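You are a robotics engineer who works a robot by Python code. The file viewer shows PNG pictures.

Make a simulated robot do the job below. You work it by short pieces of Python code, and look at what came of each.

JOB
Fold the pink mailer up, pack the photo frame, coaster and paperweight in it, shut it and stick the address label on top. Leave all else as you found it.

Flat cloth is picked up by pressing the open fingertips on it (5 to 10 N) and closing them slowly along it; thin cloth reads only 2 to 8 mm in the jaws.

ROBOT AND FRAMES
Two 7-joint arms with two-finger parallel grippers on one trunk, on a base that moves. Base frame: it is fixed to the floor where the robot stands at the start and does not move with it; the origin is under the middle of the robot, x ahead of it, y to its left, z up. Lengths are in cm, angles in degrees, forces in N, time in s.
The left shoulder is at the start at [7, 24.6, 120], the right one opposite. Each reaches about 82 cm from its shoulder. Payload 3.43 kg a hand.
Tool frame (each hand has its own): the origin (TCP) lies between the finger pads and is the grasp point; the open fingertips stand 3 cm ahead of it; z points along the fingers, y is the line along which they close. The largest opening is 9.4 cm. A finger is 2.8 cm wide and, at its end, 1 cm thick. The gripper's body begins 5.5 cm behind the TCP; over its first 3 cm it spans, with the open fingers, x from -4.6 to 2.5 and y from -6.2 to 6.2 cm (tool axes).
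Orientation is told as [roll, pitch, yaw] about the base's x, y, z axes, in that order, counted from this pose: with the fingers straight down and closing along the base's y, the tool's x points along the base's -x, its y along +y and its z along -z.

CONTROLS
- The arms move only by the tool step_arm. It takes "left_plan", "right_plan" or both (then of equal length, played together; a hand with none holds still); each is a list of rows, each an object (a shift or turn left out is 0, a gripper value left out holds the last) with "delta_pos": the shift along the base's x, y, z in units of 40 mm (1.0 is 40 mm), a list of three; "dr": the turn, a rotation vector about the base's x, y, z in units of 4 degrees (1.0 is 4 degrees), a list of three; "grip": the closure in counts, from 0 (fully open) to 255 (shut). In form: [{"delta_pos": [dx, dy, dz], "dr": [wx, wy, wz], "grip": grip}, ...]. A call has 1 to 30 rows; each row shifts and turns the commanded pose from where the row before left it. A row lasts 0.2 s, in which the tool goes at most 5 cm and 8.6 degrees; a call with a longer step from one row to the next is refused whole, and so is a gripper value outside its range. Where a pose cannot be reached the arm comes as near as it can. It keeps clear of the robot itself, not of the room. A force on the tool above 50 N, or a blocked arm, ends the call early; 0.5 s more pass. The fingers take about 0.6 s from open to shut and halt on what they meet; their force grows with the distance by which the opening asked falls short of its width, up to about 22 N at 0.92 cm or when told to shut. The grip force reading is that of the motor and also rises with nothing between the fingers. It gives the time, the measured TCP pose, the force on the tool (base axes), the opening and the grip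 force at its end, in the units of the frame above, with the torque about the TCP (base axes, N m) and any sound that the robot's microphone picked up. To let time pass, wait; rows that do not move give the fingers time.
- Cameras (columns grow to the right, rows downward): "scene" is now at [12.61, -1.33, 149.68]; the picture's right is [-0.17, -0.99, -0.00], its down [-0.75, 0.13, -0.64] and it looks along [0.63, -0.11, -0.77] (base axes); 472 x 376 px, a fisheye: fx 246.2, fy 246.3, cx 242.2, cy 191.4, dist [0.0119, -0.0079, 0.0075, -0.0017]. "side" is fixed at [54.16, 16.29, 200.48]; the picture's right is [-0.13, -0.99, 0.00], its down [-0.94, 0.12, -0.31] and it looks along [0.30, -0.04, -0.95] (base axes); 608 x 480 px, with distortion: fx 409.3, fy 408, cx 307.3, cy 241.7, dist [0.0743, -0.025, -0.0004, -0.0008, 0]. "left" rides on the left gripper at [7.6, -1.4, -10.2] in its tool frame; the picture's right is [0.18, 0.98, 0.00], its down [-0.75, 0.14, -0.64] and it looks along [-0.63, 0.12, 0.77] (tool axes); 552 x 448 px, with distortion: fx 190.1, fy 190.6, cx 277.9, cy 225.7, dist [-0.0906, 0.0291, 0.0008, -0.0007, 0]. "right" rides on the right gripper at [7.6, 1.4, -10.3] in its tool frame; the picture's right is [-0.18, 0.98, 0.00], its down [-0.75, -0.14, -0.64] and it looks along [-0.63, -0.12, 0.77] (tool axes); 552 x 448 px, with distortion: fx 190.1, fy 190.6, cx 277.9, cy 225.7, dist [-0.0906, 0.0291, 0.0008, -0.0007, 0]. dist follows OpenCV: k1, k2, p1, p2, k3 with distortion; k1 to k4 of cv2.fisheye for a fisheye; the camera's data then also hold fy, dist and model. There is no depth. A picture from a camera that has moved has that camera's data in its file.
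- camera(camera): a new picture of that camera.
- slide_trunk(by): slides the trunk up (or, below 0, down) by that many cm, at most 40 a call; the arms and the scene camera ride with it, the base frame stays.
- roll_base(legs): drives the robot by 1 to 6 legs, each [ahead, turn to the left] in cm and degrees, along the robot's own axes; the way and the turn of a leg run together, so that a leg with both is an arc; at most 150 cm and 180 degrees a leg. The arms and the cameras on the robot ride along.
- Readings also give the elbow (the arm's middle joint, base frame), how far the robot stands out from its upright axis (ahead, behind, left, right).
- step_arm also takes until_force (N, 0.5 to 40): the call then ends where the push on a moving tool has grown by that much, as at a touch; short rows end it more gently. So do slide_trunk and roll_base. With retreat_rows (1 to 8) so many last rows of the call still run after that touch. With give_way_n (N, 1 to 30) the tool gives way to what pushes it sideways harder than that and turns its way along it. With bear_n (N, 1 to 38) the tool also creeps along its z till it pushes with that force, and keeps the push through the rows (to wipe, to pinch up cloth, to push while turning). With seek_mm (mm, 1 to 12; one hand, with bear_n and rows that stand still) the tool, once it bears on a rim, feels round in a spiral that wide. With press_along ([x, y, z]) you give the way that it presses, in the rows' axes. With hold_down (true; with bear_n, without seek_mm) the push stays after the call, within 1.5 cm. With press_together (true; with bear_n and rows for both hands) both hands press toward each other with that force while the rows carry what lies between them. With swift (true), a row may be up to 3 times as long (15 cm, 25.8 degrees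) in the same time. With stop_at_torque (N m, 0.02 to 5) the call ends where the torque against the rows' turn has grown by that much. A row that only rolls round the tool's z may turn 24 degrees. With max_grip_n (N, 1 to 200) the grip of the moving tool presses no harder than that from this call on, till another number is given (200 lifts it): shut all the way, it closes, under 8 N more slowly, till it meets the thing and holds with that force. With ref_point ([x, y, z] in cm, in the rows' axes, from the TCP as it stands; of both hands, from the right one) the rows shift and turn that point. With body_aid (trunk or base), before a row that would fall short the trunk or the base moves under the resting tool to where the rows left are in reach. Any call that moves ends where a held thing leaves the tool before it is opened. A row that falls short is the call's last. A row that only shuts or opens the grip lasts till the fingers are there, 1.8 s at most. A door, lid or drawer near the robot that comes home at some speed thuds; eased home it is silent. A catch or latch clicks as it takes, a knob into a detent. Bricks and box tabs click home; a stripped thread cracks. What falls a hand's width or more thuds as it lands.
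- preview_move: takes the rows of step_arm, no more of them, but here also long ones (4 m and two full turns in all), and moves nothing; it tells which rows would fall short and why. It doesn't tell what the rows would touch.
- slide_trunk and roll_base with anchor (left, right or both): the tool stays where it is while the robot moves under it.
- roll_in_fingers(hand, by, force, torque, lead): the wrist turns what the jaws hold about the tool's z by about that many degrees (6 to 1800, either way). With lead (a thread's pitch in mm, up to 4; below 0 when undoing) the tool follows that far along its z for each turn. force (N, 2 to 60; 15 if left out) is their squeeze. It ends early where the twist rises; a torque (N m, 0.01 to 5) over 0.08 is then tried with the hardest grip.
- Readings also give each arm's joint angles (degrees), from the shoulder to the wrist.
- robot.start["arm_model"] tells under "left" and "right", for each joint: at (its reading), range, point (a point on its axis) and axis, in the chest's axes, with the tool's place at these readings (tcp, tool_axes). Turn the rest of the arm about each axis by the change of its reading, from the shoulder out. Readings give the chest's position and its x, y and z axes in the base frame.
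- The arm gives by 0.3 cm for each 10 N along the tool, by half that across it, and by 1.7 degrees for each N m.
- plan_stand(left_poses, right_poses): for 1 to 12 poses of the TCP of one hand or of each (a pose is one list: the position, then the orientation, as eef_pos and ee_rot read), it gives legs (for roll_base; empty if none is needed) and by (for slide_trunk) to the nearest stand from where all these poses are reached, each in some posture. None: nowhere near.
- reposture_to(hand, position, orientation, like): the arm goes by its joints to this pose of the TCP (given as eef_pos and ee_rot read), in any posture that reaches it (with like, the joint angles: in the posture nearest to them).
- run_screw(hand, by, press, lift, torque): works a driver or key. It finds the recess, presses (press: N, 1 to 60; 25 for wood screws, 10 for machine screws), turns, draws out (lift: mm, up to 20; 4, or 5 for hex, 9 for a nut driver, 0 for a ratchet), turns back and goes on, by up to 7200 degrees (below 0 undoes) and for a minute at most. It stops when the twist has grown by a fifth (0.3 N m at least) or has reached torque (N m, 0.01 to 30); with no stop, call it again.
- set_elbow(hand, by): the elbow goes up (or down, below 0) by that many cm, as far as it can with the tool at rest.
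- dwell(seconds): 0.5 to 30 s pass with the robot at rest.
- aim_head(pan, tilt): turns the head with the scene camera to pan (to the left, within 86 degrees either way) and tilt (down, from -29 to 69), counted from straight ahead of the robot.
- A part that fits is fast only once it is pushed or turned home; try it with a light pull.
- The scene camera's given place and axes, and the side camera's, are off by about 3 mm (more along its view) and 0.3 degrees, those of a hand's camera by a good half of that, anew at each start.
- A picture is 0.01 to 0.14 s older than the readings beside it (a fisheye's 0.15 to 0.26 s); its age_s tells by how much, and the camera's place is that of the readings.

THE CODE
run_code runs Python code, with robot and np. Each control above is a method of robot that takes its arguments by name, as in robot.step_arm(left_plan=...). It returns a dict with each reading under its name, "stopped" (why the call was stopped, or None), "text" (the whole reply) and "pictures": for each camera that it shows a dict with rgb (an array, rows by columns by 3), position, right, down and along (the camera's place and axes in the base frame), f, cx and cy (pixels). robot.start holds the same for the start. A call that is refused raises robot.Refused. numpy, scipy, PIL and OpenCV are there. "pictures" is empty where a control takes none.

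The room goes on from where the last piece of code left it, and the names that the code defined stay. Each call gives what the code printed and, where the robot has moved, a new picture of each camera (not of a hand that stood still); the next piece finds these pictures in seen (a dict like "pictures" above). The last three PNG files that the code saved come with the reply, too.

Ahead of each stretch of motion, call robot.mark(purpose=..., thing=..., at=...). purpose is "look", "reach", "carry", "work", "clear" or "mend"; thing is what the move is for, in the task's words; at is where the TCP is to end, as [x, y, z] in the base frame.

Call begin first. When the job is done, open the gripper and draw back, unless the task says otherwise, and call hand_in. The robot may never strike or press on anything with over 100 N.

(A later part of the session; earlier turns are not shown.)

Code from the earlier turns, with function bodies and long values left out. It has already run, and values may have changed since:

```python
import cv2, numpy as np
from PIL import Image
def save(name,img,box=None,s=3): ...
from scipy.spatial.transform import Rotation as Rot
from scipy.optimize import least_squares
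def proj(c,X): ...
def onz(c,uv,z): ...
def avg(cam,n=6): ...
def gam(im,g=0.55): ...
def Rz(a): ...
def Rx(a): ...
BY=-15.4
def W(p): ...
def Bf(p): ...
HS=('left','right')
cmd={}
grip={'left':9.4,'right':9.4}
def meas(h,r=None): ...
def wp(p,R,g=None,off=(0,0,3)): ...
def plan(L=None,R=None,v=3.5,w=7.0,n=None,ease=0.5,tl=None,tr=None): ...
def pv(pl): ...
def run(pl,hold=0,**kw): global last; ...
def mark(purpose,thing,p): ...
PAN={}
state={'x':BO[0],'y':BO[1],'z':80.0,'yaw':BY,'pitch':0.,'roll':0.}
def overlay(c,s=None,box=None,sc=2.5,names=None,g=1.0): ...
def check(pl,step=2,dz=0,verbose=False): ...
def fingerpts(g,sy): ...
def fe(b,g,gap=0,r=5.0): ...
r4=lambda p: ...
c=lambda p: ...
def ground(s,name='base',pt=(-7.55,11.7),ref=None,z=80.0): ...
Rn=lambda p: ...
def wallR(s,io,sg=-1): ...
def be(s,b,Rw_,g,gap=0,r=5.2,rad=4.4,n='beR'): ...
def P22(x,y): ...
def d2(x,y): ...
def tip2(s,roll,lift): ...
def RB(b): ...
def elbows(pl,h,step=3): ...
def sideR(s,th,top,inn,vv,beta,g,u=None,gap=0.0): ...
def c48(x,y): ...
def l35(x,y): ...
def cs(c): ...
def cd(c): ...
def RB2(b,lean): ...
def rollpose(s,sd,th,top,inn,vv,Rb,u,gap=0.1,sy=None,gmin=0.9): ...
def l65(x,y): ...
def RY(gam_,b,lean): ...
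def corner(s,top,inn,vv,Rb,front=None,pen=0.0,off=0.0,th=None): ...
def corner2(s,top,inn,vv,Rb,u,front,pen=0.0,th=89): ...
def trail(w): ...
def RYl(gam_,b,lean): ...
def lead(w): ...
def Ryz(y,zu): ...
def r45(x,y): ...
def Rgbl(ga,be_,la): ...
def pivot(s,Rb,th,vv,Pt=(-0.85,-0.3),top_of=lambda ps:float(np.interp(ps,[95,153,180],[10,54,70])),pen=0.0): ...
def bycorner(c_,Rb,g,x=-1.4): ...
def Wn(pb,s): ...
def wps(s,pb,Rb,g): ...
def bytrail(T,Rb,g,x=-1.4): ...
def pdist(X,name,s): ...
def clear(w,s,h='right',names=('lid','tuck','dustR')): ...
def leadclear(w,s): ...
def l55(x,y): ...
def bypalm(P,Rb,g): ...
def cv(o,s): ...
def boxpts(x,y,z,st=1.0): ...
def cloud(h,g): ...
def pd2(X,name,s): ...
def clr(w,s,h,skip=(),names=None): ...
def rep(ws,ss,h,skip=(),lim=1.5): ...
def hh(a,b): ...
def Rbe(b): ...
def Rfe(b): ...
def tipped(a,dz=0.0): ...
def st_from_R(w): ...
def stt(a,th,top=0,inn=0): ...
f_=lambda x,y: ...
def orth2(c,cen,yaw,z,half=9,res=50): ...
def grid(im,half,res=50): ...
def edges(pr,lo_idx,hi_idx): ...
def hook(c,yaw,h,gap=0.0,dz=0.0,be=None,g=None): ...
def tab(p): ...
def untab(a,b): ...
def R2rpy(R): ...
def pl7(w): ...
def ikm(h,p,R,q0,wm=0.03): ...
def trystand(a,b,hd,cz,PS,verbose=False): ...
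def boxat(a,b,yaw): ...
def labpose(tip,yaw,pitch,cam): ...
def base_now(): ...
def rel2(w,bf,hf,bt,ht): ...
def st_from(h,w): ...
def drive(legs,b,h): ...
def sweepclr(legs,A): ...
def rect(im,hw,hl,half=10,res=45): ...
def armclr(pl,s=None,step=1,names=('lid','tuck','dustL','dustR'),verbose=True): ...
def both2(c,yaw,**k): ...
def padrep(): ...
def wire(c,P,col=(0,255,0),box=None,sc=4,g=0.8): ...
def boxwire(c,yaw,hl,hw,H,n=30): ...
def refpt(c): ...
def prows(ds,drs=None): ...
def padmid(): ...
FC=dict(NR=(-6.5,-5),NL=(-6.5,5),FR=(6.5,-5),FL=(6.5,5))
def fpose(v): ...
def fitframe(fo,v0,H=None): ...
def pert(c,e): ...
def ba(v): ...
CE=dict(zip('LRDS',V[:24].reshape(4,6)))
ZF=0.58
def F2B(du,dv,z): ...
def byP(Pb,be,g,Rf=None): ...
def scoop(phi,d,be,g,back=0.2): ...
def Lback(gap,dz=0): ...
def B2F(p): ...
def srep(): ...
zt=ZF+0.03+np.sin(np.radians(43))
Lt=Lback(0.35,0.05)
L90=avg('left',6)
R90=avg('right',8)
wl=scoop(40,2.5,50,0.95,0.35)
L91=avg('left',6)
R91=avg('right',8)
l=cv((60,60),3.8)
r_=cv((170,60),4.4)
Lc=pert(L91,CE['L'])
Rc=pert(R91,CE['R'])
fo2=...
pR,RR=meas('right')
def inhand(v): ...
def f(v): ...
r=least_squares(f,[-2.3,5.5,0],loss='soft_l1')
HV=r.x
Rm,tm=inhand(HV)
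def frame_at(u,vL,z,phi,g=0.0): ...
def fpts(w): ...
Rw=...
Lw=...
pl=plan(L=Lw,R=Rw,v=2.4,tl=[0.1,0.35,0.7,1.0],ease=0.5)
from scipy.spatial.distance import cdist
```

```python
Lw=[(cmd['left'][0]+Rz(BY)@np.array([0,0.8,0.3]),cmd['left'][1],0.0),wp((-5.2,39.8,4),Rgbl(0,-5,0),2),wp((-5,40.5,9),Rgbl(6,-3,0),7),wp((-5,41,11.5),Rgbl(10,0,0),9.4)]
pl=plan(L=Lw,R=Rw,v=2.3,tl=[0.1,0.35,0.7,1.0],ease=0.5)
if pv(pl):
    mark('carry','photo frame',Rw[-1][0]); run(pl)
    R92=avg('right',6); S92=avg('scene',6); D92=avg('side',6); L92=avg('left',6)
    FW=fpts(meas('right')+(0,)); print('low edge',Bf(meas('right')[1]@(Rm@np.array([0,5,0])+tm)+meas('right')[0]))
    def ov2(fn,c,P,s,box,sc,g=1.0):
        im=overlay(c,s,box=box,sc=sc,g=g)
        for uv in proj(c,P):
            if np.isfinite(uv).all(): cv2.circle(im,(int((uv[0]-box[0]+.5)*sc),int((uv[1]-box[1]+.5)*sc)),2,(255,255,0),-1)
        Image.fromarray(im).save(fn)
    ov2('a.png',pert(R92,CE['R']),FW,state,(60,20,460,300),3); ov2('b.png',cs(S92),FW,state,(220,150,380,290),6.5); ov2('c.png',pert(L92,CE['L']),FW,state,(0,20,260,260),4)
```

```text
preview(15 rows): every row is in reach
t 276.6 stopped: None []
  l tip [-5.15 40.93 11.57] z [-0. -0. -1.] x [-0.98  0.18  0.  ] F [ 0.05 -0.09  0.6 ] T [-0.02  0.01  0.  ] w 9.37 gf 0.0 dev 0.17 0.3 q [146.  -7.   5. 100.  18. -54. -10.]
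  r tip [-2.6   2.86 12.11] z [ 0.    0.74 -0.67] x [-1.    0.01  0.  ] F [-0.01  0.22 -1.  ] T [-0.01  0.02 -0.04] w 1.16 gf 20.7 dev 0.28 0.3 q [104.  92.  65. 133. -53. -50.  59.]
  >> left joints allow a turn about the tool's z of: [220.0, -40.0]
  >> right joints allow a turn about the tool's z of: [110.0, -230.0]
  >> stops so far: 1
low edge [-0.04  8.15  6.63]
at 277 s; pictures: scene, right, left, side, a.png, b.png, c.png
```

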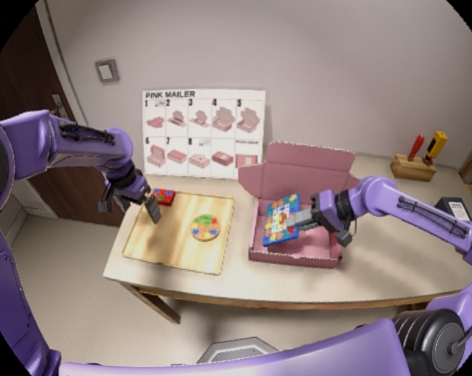

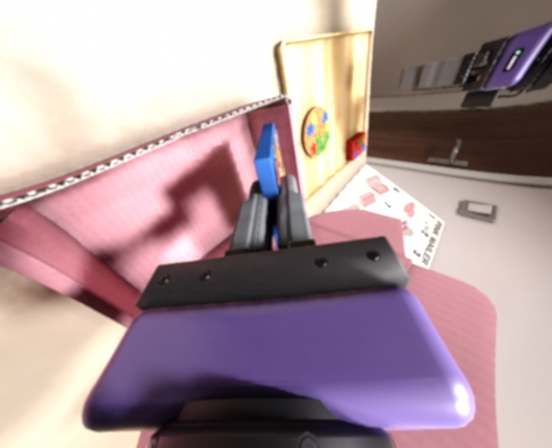

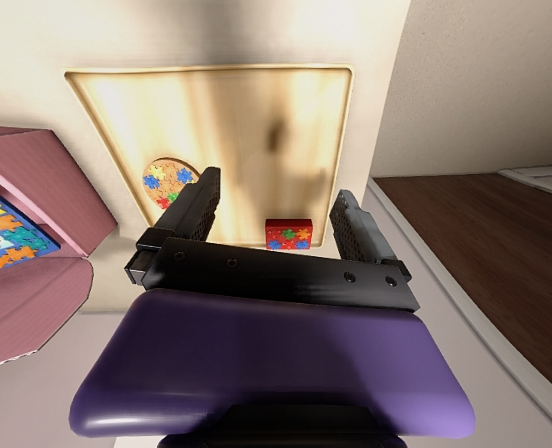

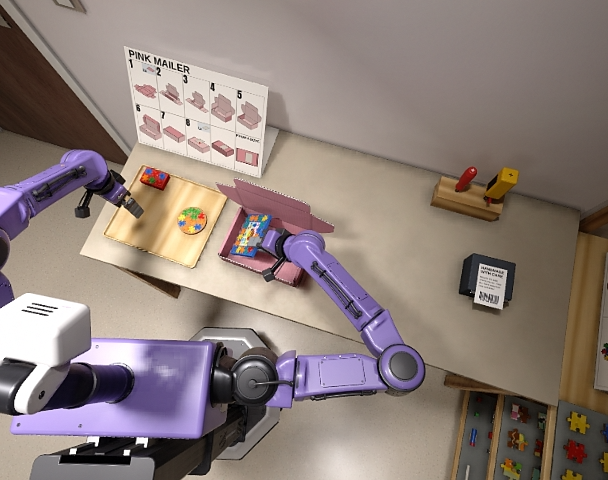

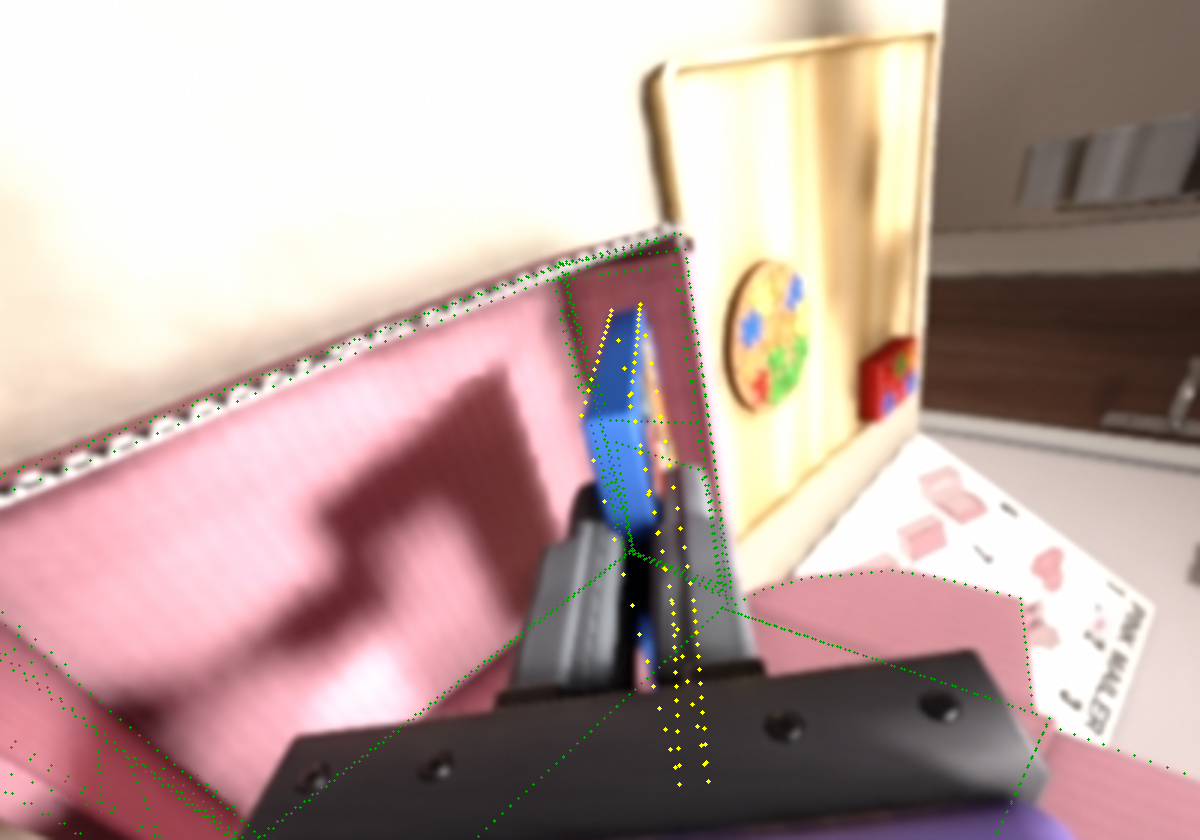

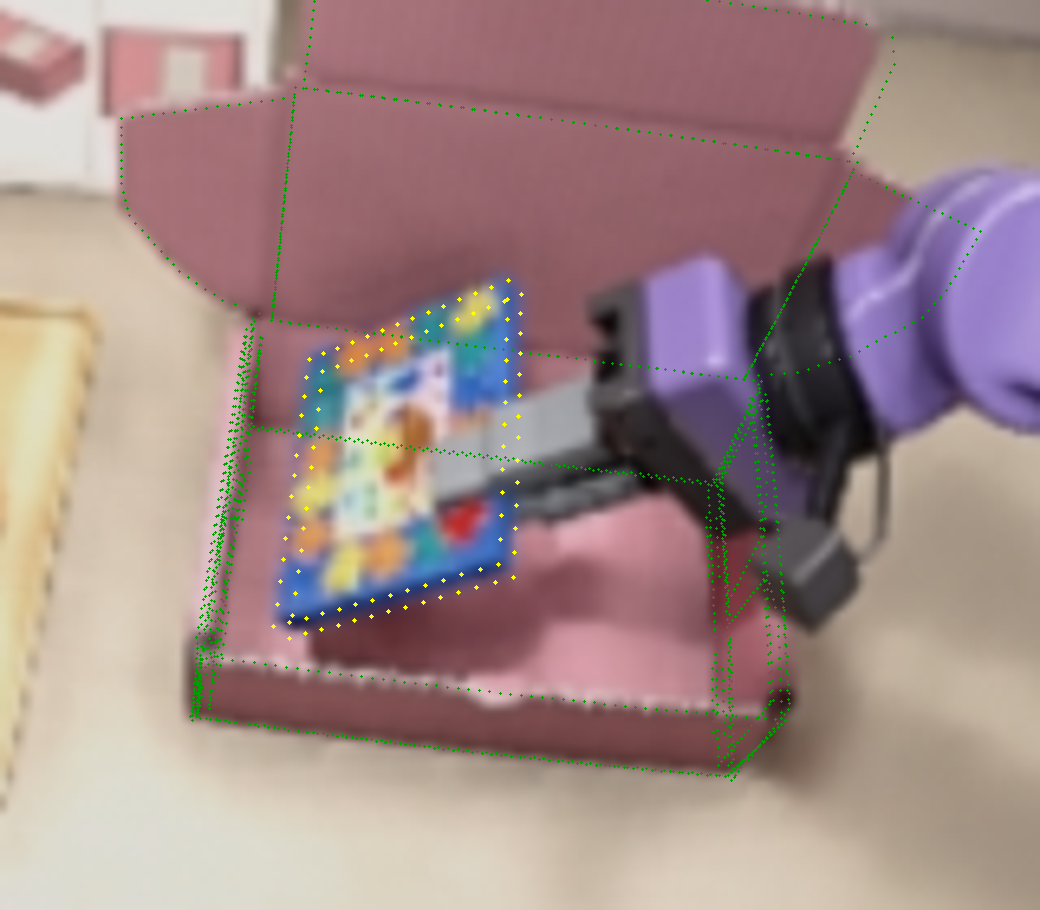

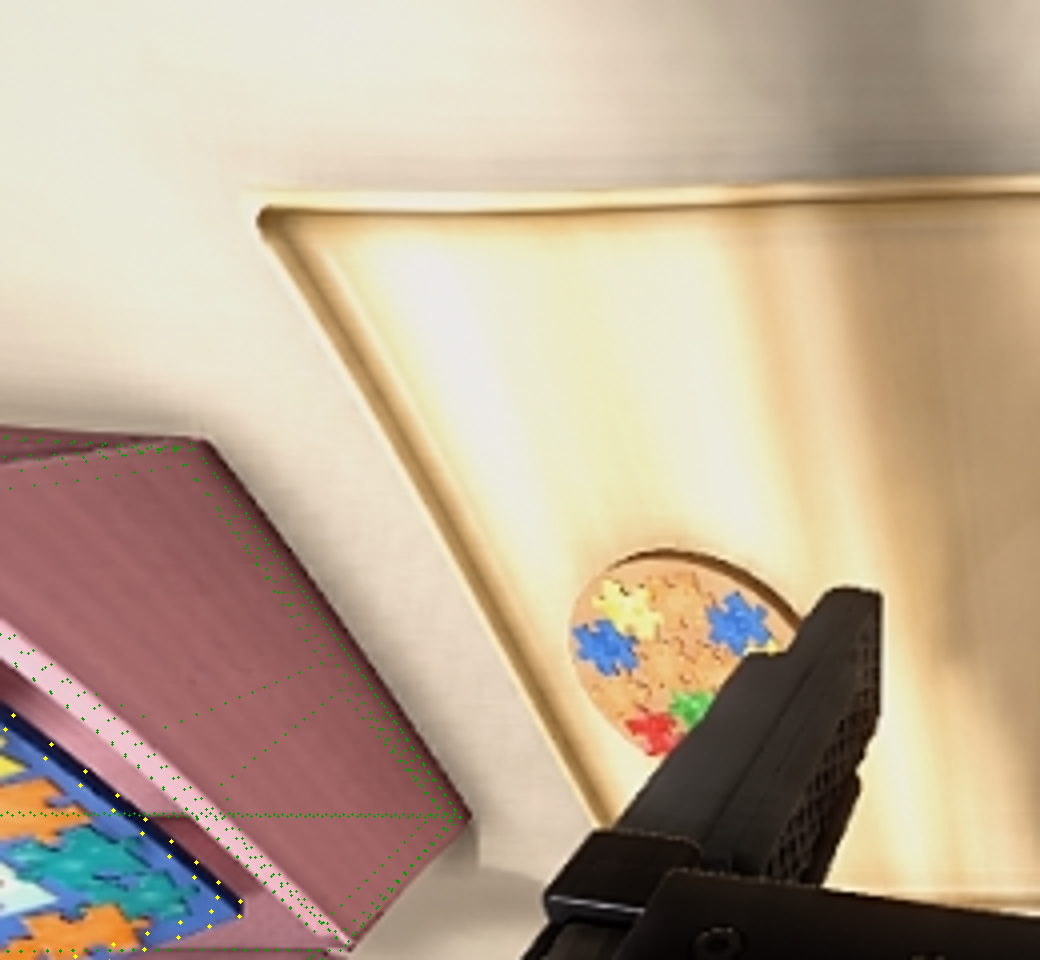

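```python
vL=7.7; UF=0.5; zf=0.30
def lay(phi,d,be,g,dv=0,dz=0):
    f,b=np.radians([phi,be]); E=np.array([vL-10*np.cos(f),zf+10*np.sin(f)]); P=E-d*np.array([-np.sin(b),np.cos(b)])
    return byP((UF+HV[0],P[0]+dv,P[1]+dz),be,g,np.eye(3))
w1=frame_at(UF,vL,3.0,42.5); w2=frame_at(UF,vL,zf+0.05,43)
LY=[lay(42.5,2.4,47,2.0),lay(34,2.2,42,3.6),lay(24,1.8,36,5.0),lay(15,1.4,31,6),lay(8.8,1.0,28,6),lay(8.8,1.0,27,6,-1.3)]
print(Bf(w2[0]+3*w2[1][:,2]),Bf(LY[0][0]+3*LY[0][1][:,2]))
rep([w1,w2]+LY,state,'right',lim=1.6)
pl=plan(R=[w1,w2],v=1.5,ease=0.6)
if pv(pl):
    mark('carry','photo frame',w2[0]); run(pl,hold=1)
    print('low edge',Bf(meas('right')[1]@(Rm@np.array([0,5,0])+tm)+meas('right')[0]))
```

```text
[-2.05  2.48  5.9 ] [-2.05  2.76  6.15]
  tip [-2.1  2.4  8.5] g 0.0 {}
  tip [-2.1  2.5  5.9] g 0.0 {}
  tip [-2.1  2.8  6.2] g 2.0 {}
  tip [-2.1  2.2  5.5] g 3.6 {}
  tip [-2.1  1.6  4.4] g 5.0 {}
  tip [-2.1  1.3  3.2] g 6.0 {'F:base': 0.9, 'F:table': 1.2}
  tip [-2.1  0.9  2.4] g 6.0 {'F:base': 0.2, 'F:table': 0.5}
  tip [-2.1 -0.4  2.3] g 6.0 {'F:base': 0.2, 'F:table': 0.5}
preview(5 rows): every row is in reach
t 278.1 stopped: None []
  l tip [-5.15 40.92 11.56] z [-0. -0. -1.] x [-0.98  0.18  0.  ] F [ 0.11 -0.4   0.1 ] T [ 0.    0.01 -0.03] w 9.37 gf 0.0 dev 0.17 0.3 q [146.  -7.   5. 100.  18. -54. -10.]
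  r tip [-1.95  2.73  5.94] z [ 0.    0.73 -0.68] x [-1.  0.  0.] F [ 0.14 -0.26 -1.  ] T [-0.04 -0.01 -0.01] w 1.16 gf 20.2 dev 0.27 0.1 q [100.  87.  59. 128. -57. -41.  50.]
  >> right joints allow a turn about the tool's z of: [120.0, -220.0]
  >> stops so far: 1
low edge [0.61 7.94 0.39]
at 278 s; pictures: scene, right, side
```

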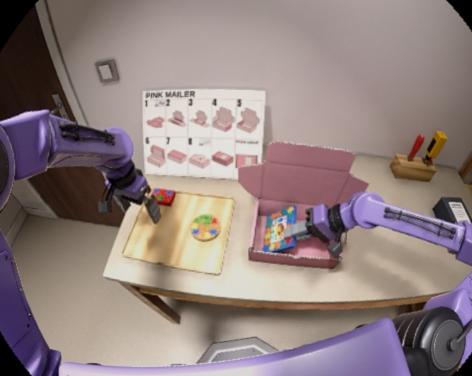

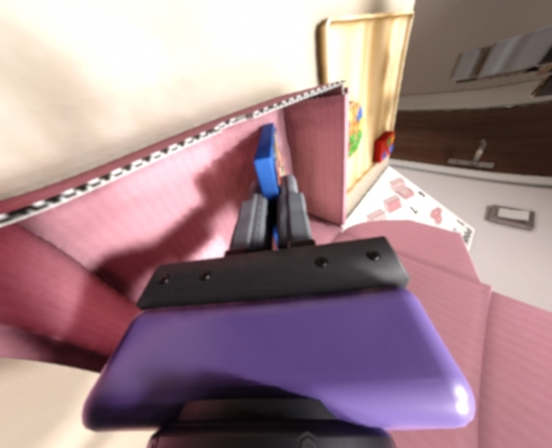

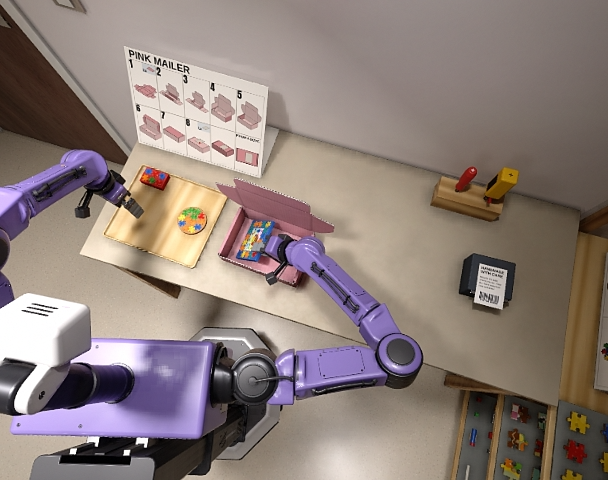

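```python
grip['right']=1.1
pl=plan(R=LY,n=16,tr=[0.1,0.27,0.46,0.64,0.8,1.0],ease=0.2)
if pv(pl):
    mark('carry','photo frame',LY[-1][0]); run(pl,hold=1)
    R93=avg('right',6); S93=avg('scene',6); D93=avg('side',6)
    FW=boxwire(W((UF,vL-5,zf)),BY,6.45,4.97,1.0,14)
    ov2('a.png',pert(R93,CE['R']),FW,state,(100,20,460,280),3.3,0.8); ov2('b.png',cs(S93),FW,state,(220,150,380,290),6.5)
```

```text
preview(16 rows): every row is in reach
t 281.7 stopped: None []
  l tip [-5.15 40.91 11.55] z [-0. -0. -1.] x [-0.98  0.18  0.  ] F [ 0.15  0.77 -1.6 ] T [-0.01  0.   -0.04] w 9.37 gf 0.1 dev 0.17 0.4 q [146.  -7.   5. 100.  18. -54. -10.]
  r tip [-2.02 -0.23  2.5 ] z [ 0.    0.46 -0.89] x [-1.  0. -0.] F [ 0.09  0.05 -0.2 ] T [ 0.01 -0.    0.  ] w 5.92 gf 0.0 dev 0.23 0.2 q [104.  81.  57. 129. -73. -57.  77.]
  >> right joints allow a turn about the tool's z of: [90.0, -250.0]
  >> stops so far: 1
at 282 s; pictures: scene, right, side, a.png, b.png
```

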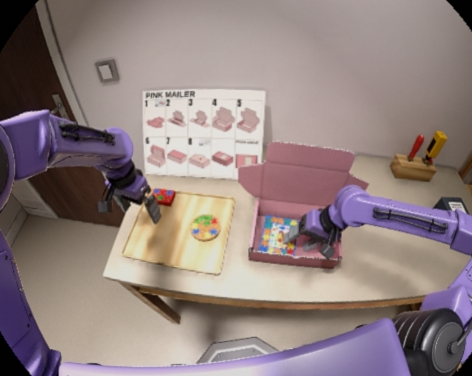

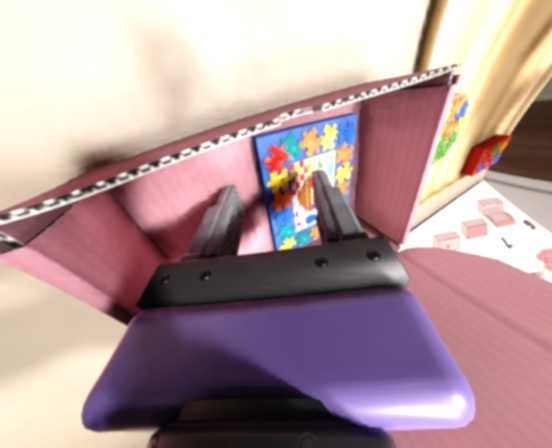

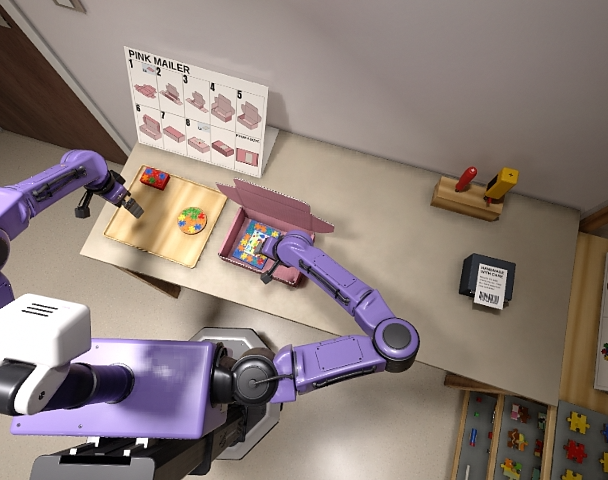

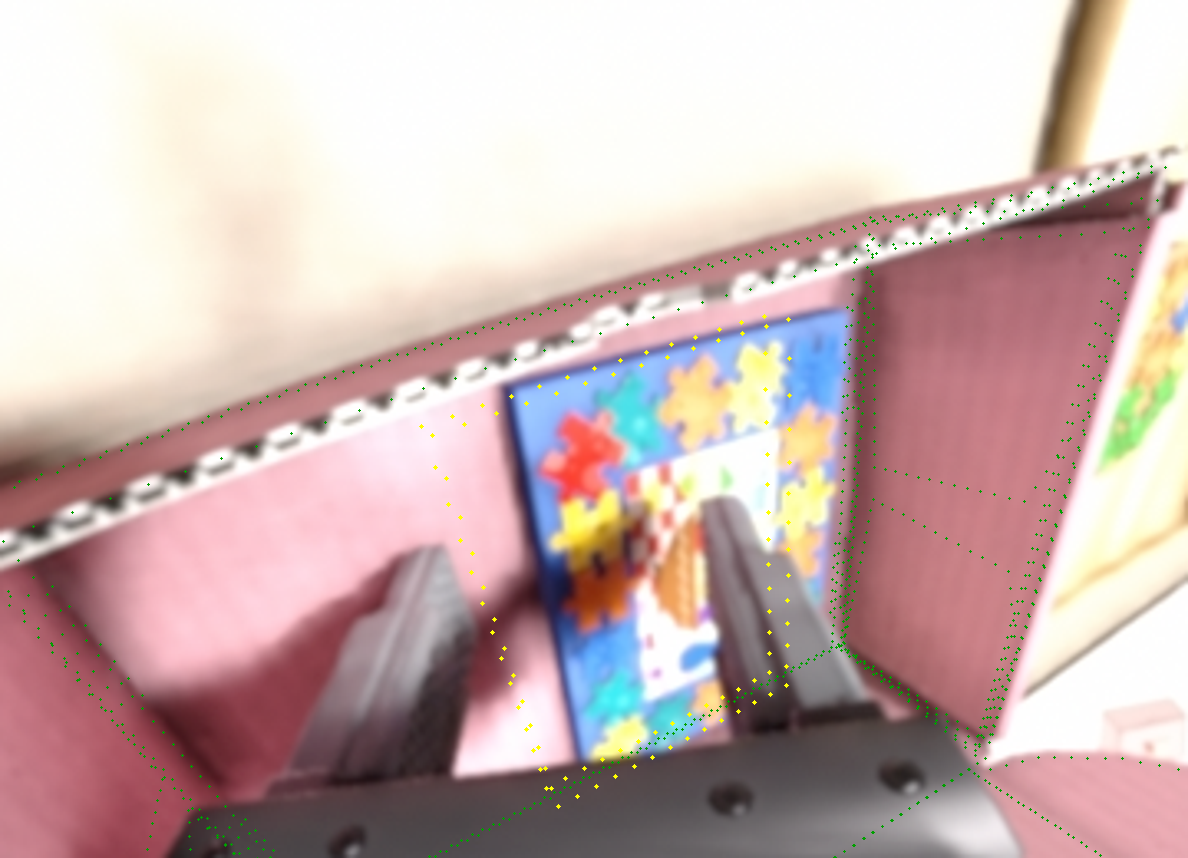

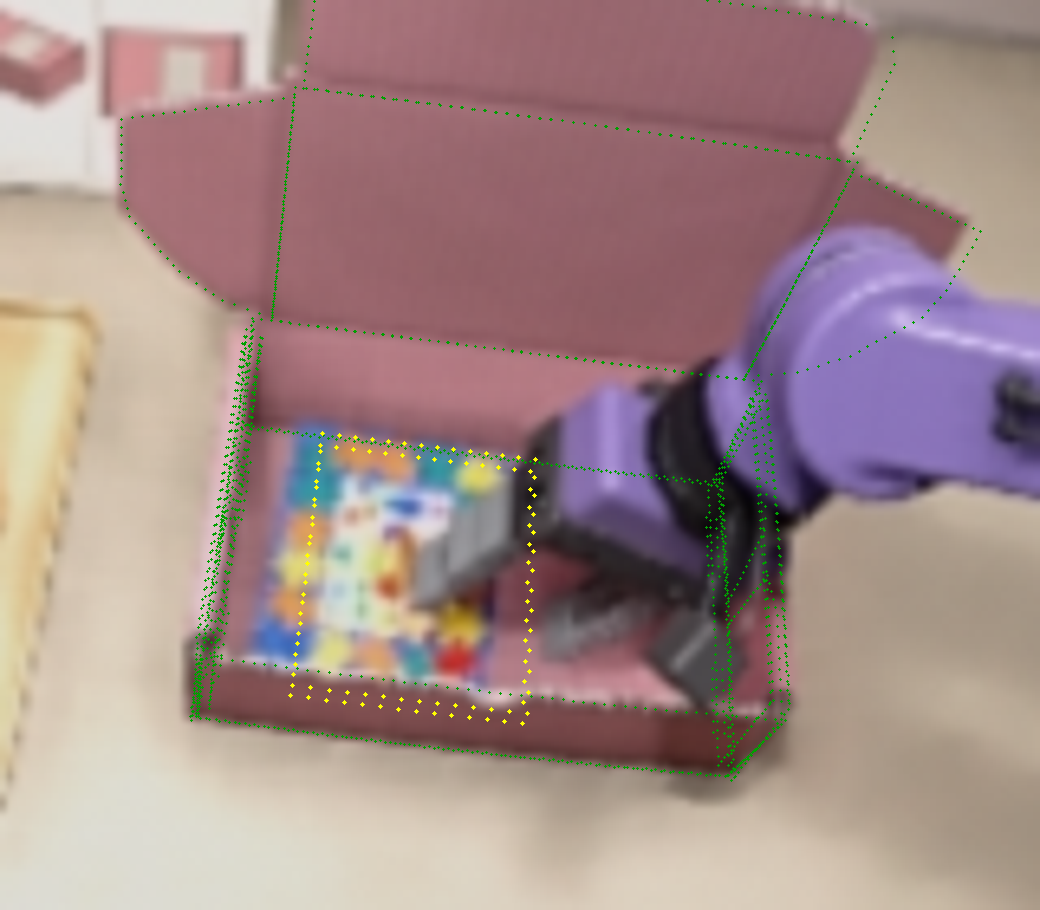

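```python
c33=cv((100,20),3.3); Rc=pert(R93,CE['R']); s65=cv((220,150),6.5)
for n,uv in(('NR',(515,391)),('NL',(851,311)),('R edge',(583,760))): print(n,Bf(onz(Rc,c33(*uv),81.3)[0]).round(2))
for n,uv in(('floor FL corner of box',(868,268)),('left wall foot',(858,450)),('back left',(838,645))): print(n,Bf(onz(Rc,c33(*uv),80.3)[0]).round(2))
print('FL',Bf(onz(cs(S93),s65(300,421),81.3)[0]).round(2))
Lc=pert(L92,CE['L']); Rc2=pert(R92,CE['R'])
PWc=np.array([118.7,55.5]); 
A=orth2(Lc,PWc,-27,82.6,7,60); B=orth2(Lc,W((0.43,25.75,0))[:2],BY,81.45,7,60); Cc=orth2(cd(D93),W((0.43,25.75,0))[:2],BY,81.45,7,60)
Image.fromarray(grid(A,7,60)).save('a.png'); Image.fromarray(np.hstack([grid(B,7,60),grid(Cc,7,60)])).save('b.png'); Image.fromarray(grid(orth2(cd(D93),PWc,-27,82.6,7,60),7,60)).save('c.png')
```

```text
NR [-6.27 -0.17  1.3 ]
NL [-5.66  9.91  1.3 ]
R edge [ 5.46 -0.95  1.3 ]
floor FL corner of box [-6.39 11.54  0.3 ]
left wall foot [-0.88 11.61  0.3 ]
back left [ 7.44 11.35  0.3 ]
FL [7.45 8.75 1.3 ]
at 282 s; pictures: a.png, b.png, c.png
```

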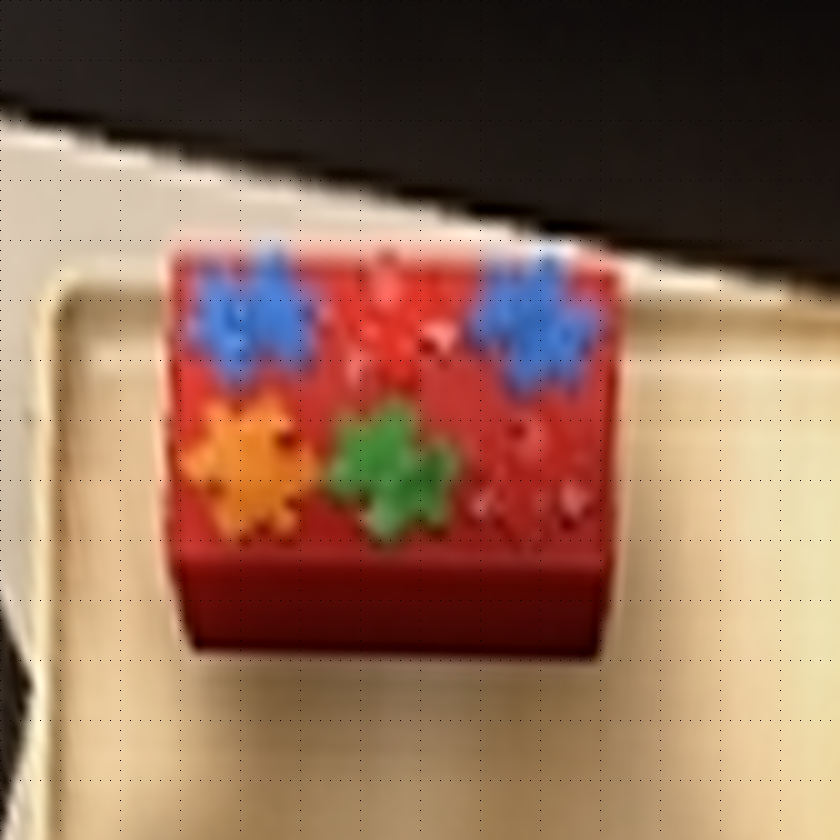

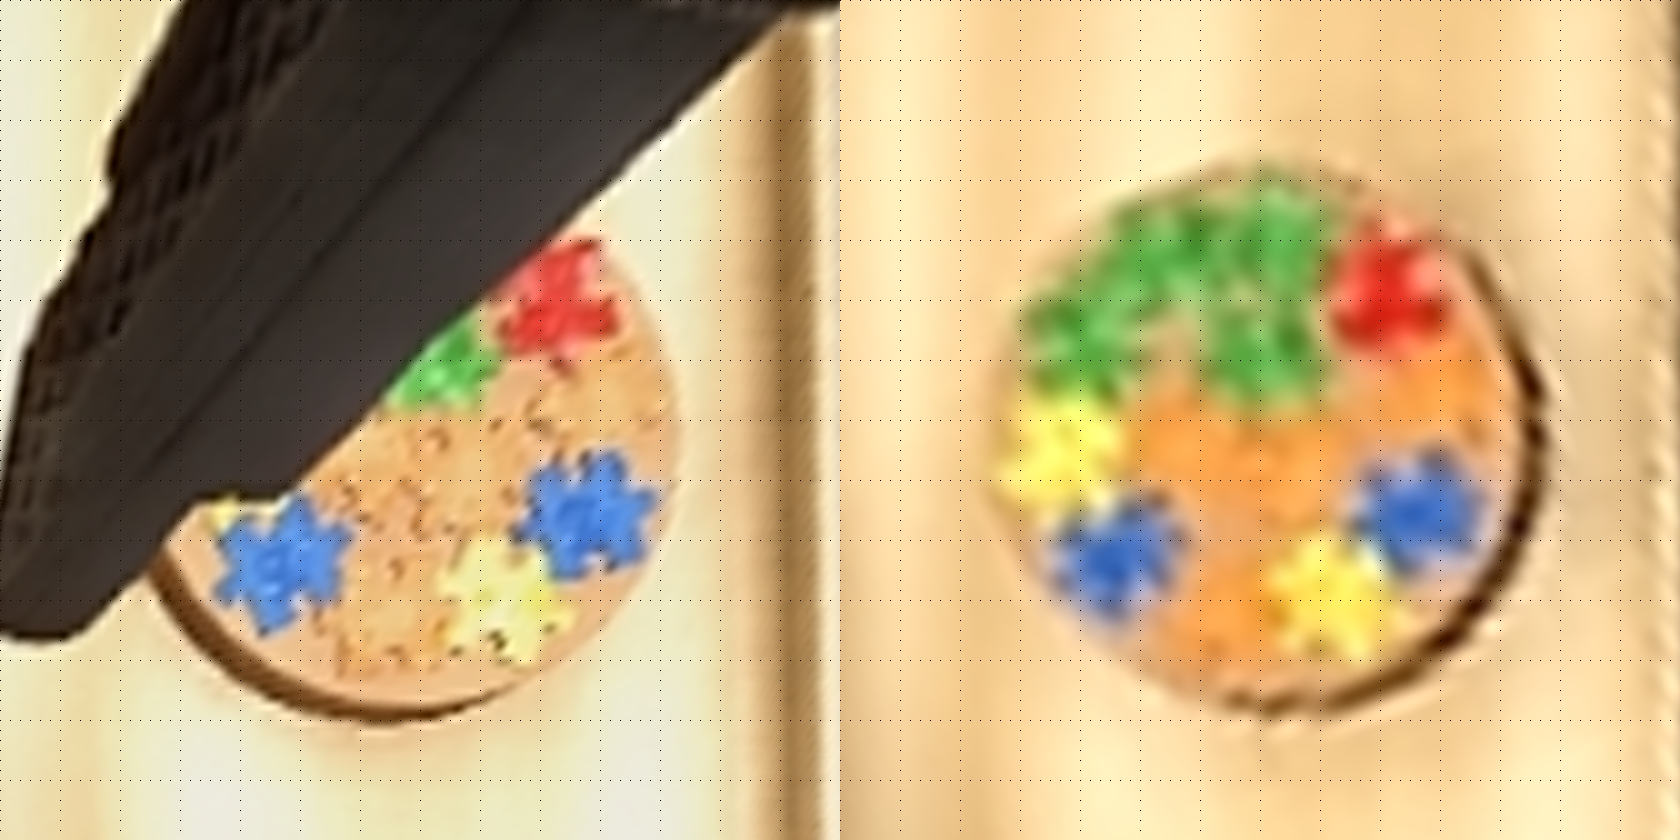

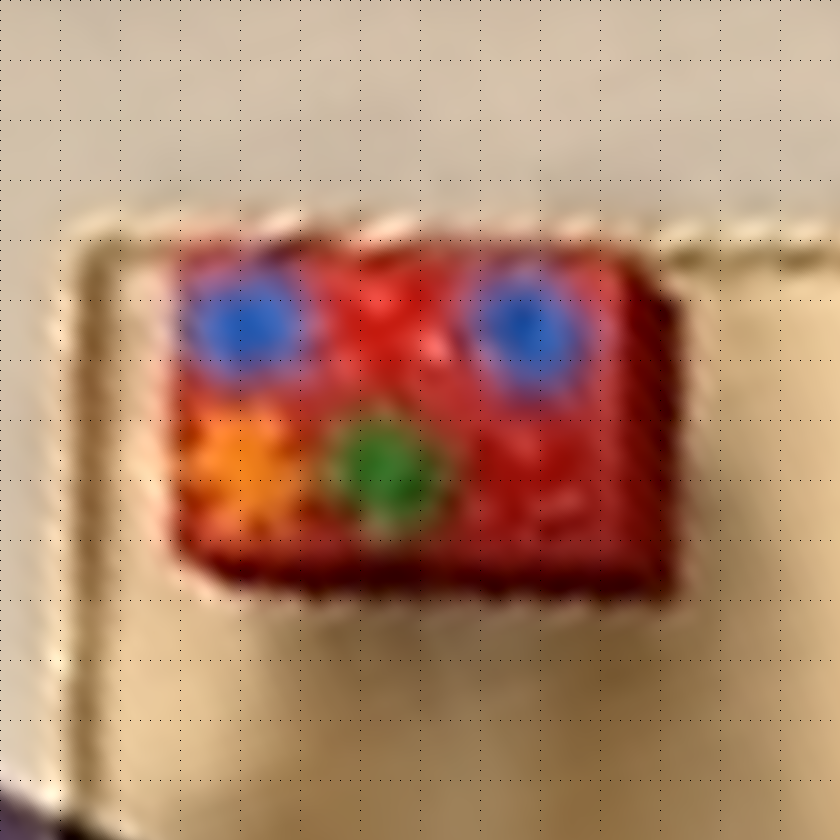

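```python
CO=np.array([0.25,25.95]); PW=np.r_[PWc,0]+Rz(-27)@np.array([0.25,0.45,0]); PWy=-28.3
def pwpose(z,g,du=0,la=12):
    R=Rz(PWy)@Rgbl(0,0,la); return (PW+Rz(PWy)@np.array([du,0,0])+[0,0,z]-3*R[:,2],R,g)
R0_=Rgbl(0,0,0)
Rw=[wp((-2.3,-1.2,5.0),Rgbl(0,24,0),6.2),wp((-3.0,1.0,11.0),Rgbl(0,17,0),7),wp((-3.3,12,11.5),Rgbl(0,8,0),8.5),wp((-3.2,22.5,8.5),Rgbl(0,2,0),9.4),wp((-3.0,25.8,4.5),R0_,9.4),wp((-2.95,25.95,2.4),R0_,9.4)]
Lw=[pwpose(89.5,9.4,-3.0),pwpose(84.0,9.4,-0.5)]
pl=plan(L=Lw,R=Rw,v=3.2,tl=[0.5,1],ease=0.5)
print(len(pl['right']),[round(hh(a,b),1) for a,b in zip(pl['left'],pl['right'])])
rep(pl['right'],state,'right',lim=1.8); print(armclr({'right':pl['right']},step=2,verbose=False)); check(pl)
if pv(pl):
    mark('reach','coaster',Rw[-1][0]); run(pl,hold=1)
    R94=avg('right',8); L94=avg('left',6)
    Image.fromarray(grid(orth2(pert(R94,CE['R']),W((*CO,0))[:2],BY,81.45,7,60),7,60)).save('a.png'); Image.fromarray(grid(orth2(pert(L94,CE['L']),PW[:2],PWy,82.65,7,60),7,60)).save('b.png')
```

```text
14 [np.float64(33.2), np.float64(33.5), np.float64(33.2), np.float64(32.0), np.float64(30.5), np.float64(27.7), np.float64(23.4), np.float64(19.3), np.float64(15.3), np.float64(11.6), np.float64(8.8), np.float64(6.7), np.float64(5.9), np.float64(5.9)]
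  tip [-2.1 -0.4  2.3] g 6.0 {'F:base': 0.2, 'F:table': 0.5}
  tip [-2.2 -1.   4.1] g 6.1 {}
  tip [-2.4 -1.1  6.5] g 6.4 {}
  tip [-2.7 -0.1  9.7] g 6.7 {}
  tip [-3.1  1.6 11.1] g 7.1 {}
  tip [-3.3  4.7 11.3] g 7.6 {}
  tip [-3.3  8.7 11.5] g 8.1 {}
  tip [-3.3 12.7 11.5] g 8.6 {}
  tip [-3.3 16.4 10.9] g 8.9 {}
  tip [-3.3 19.9  9.8] g 9.1 {}
  tip [-3.2 22.6  8.4] g 9.4 {}
  tip [-3.1 24.9  6.4] g 9.4 {}
  tip [-3.  25.8  4.3] g 9.4 {}
  tip [-2.9 26.   2.4] g 9.4 {}
{'right': [3.7, 3.7, 4.8, 5.2, 6.2, 6.7, 6.3, 6.1]}
left ikerr 0.0 q [122.  -9.   2.  72.  20. -44.  -5.] q4 72.0 100.0 {'table': 3.7, 'card': 4.8, 'tray': 2.3, 'coaster': 7.7, 'pw': 0.7}
right ikerr 0.0 q [101.   6.  65.  83. -53. -80. 114.] q4 83.0 132.0 {'table': 0.5, 'tray': 1.0, 'coaster': 0.4}
preview(13 rows): every row is in reach
t 284.9 stopped: None []
  l tip [ 7.83 42.53  4.03] z [ 0.21 -0.   -0.98] x [-0.98 -0.01 -0.21] F [ 0.43 -0.79  0.5 ] T [ 0.01 -0.    0.01] w 9.37 gf 0.1 dev 0.28 0.2 q [122.  -9.   2.  72.  19. -43.  -5.]
  r tip [-3.11 25.79  2.19] z [-0. -0. -1.] x [-1.  0. -0.] F [-0.24  0.44 -0.6 ] T [ 0.01  0.02 -0.01] w 9.41 gf 0.2 dev 0.31 0.2 q [ 97.   8.  68.  83. -56. -83. 116.]
  >> left joints allow a turn about the tool's z of: [210.0, -100.0]
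  >> right joints allow a turn about the tool's z of: [90.0, -300.0]
  >> stops so far: 1
at 285 s; pictures: scene, right, left, side, a.png, b.png
```

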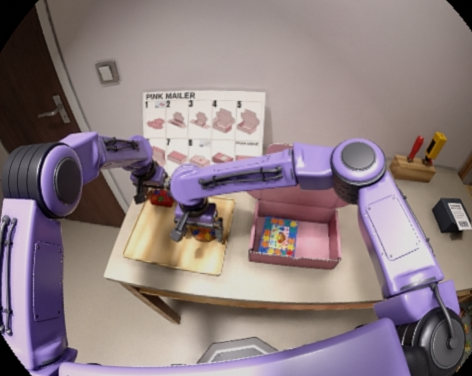

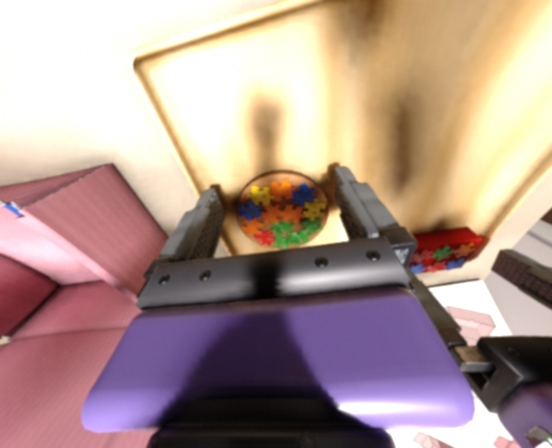

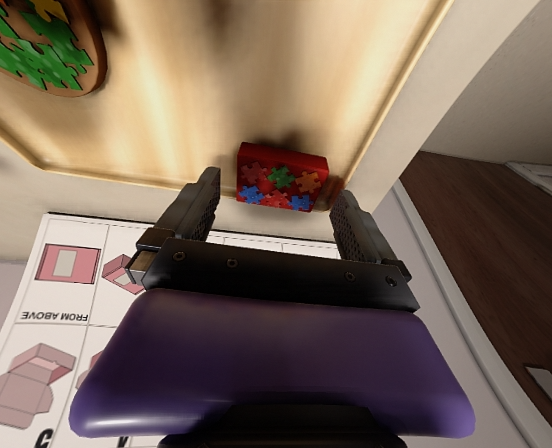

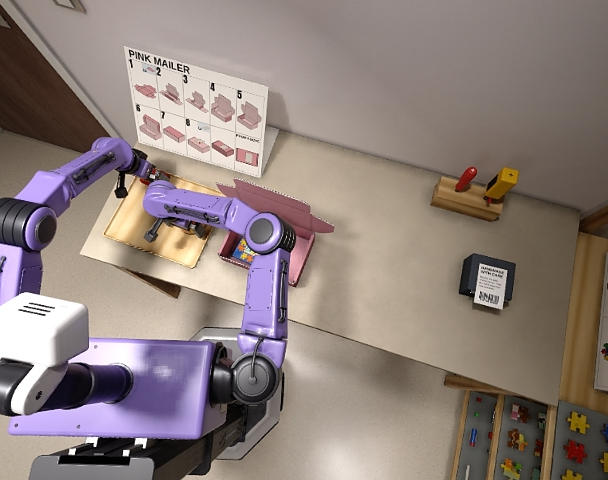

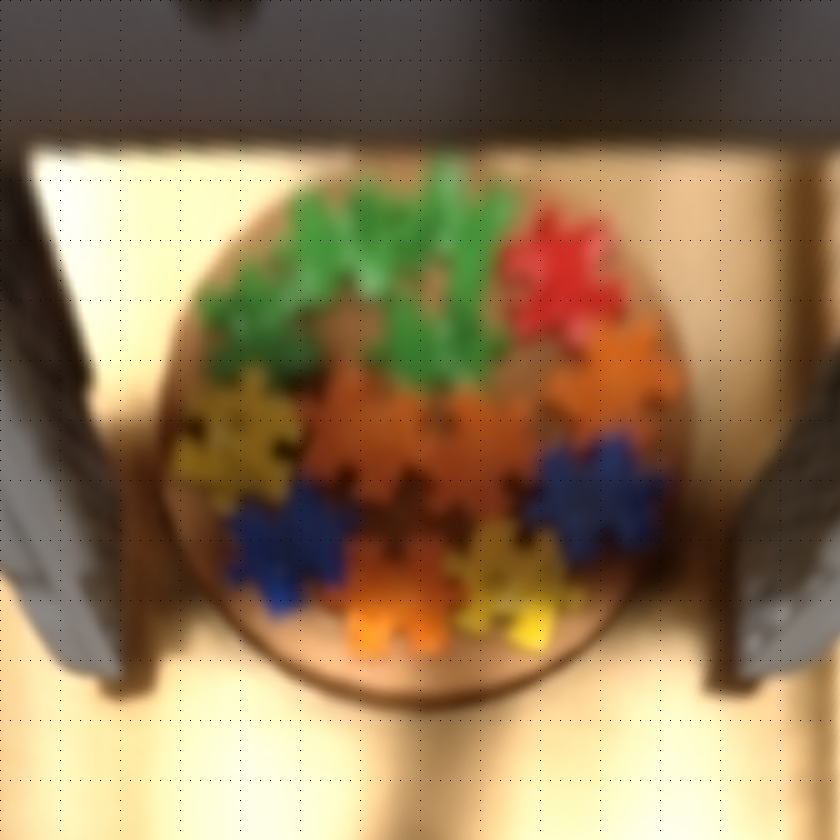

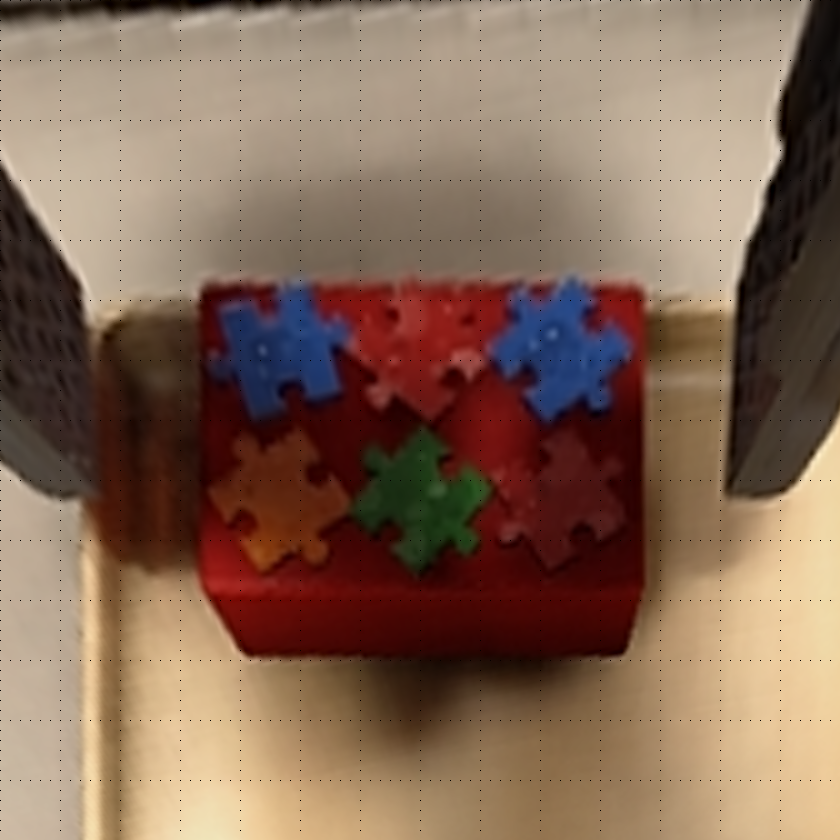

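```python
PW=PW+Rz(PWy)@np.array([-0.25,0,0])
Rw=[wp((-2.8,25.95,0.95),R0_,9.4),wp((-2.0,25.95,0.82),R0_,9.4),wp((-0.2,25.95,0.82),R0_,9.4)]
Lw=[pwpose(82.9,8.7,-0.1),pwpose(81.25,8.7,0.1)]
pl=plan(L=Lw,R=Rw,n=8,tl=[0.45,1],tr=[0.4,0.6,1],ease=0.3)
mark('reach','coaster',Rw[-1][0])
if run(pl,until_force=8):
    pl={h:[(cmd[h][0],cmd[h][1],grip[h]),(cmd[h][0],cmd[h][1],0.0)] for h in HS}
    run(pl)
    R95=avg('right',6); L95=avg('left',6)
    save('a.png',gam(R95['rgb'],0.8),(170,110,400,270),5); save('b.png',gam(L95['rgb'],0.7),(170,110,400,270),5)
```

```text
t 287.2 stopped: None []
  l tip [ 8.4  42.65  1.19] z [ 0.21 -0.   -0.98] x [-0.98 -0.01 -0.21] F [0.4  0.11 0.3 ] T [ 0.   -0.01  0.03] w 8.63 gf 0.1 dev 0.08 0.3 q [118.  -9.   2.  70.  19. -42.  -5.]
  r tip [-0.15 26.02  0.72] z [ 0. -0. -1.] x [-1.  0. -0.] F [-0.95  0.27 -0.5 ] T [-0.01 -0.04 -0.01] w 9.41 gf 0.0 dev 0.12 0.2 q [ 95.   7.  67.  77. -56. -83. 110.]
  >> left joints allow a turn about the tool's z of: [210.0, -110.0]
  >> right joints allow a turn about the tool's z of: [90.0, -290.0]
  >> stops so far: 1
t 288.2 stopped: None []
  l tip [ 8.41 42.69  1.19] z [ 0.21  0.   -0.98] x [-0.98 -0.01 -0.21] F [-0.62 -0.11  1.  ] T [0.02 0.01 0.01] w 7.43 gf 21.8 dev 0.09 0.0 q [118.  -9.   2.  70.  19. -42.  -5.]
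  r tip [-0.13 26.02  0.68] z [ 0.  0. -1.] x [-1.  0. -0.] F [-0.35 -0.19  0.4 ] T [0.01 0.04 0.  ] w 8.8 gf 21.7 dev 0.17 0.3 q [ 95.   7.  67.  77. -56. -83. 110.]
  >> left joints allow a turn about the tool's z of: [210.0, -110.0]
  >> right joints allow a turn about the tool's z of: [90.0, -290.0]
  >> stops so far: 1
at 288 s; pictures: scene, right, left, side, a.png, b.png
```

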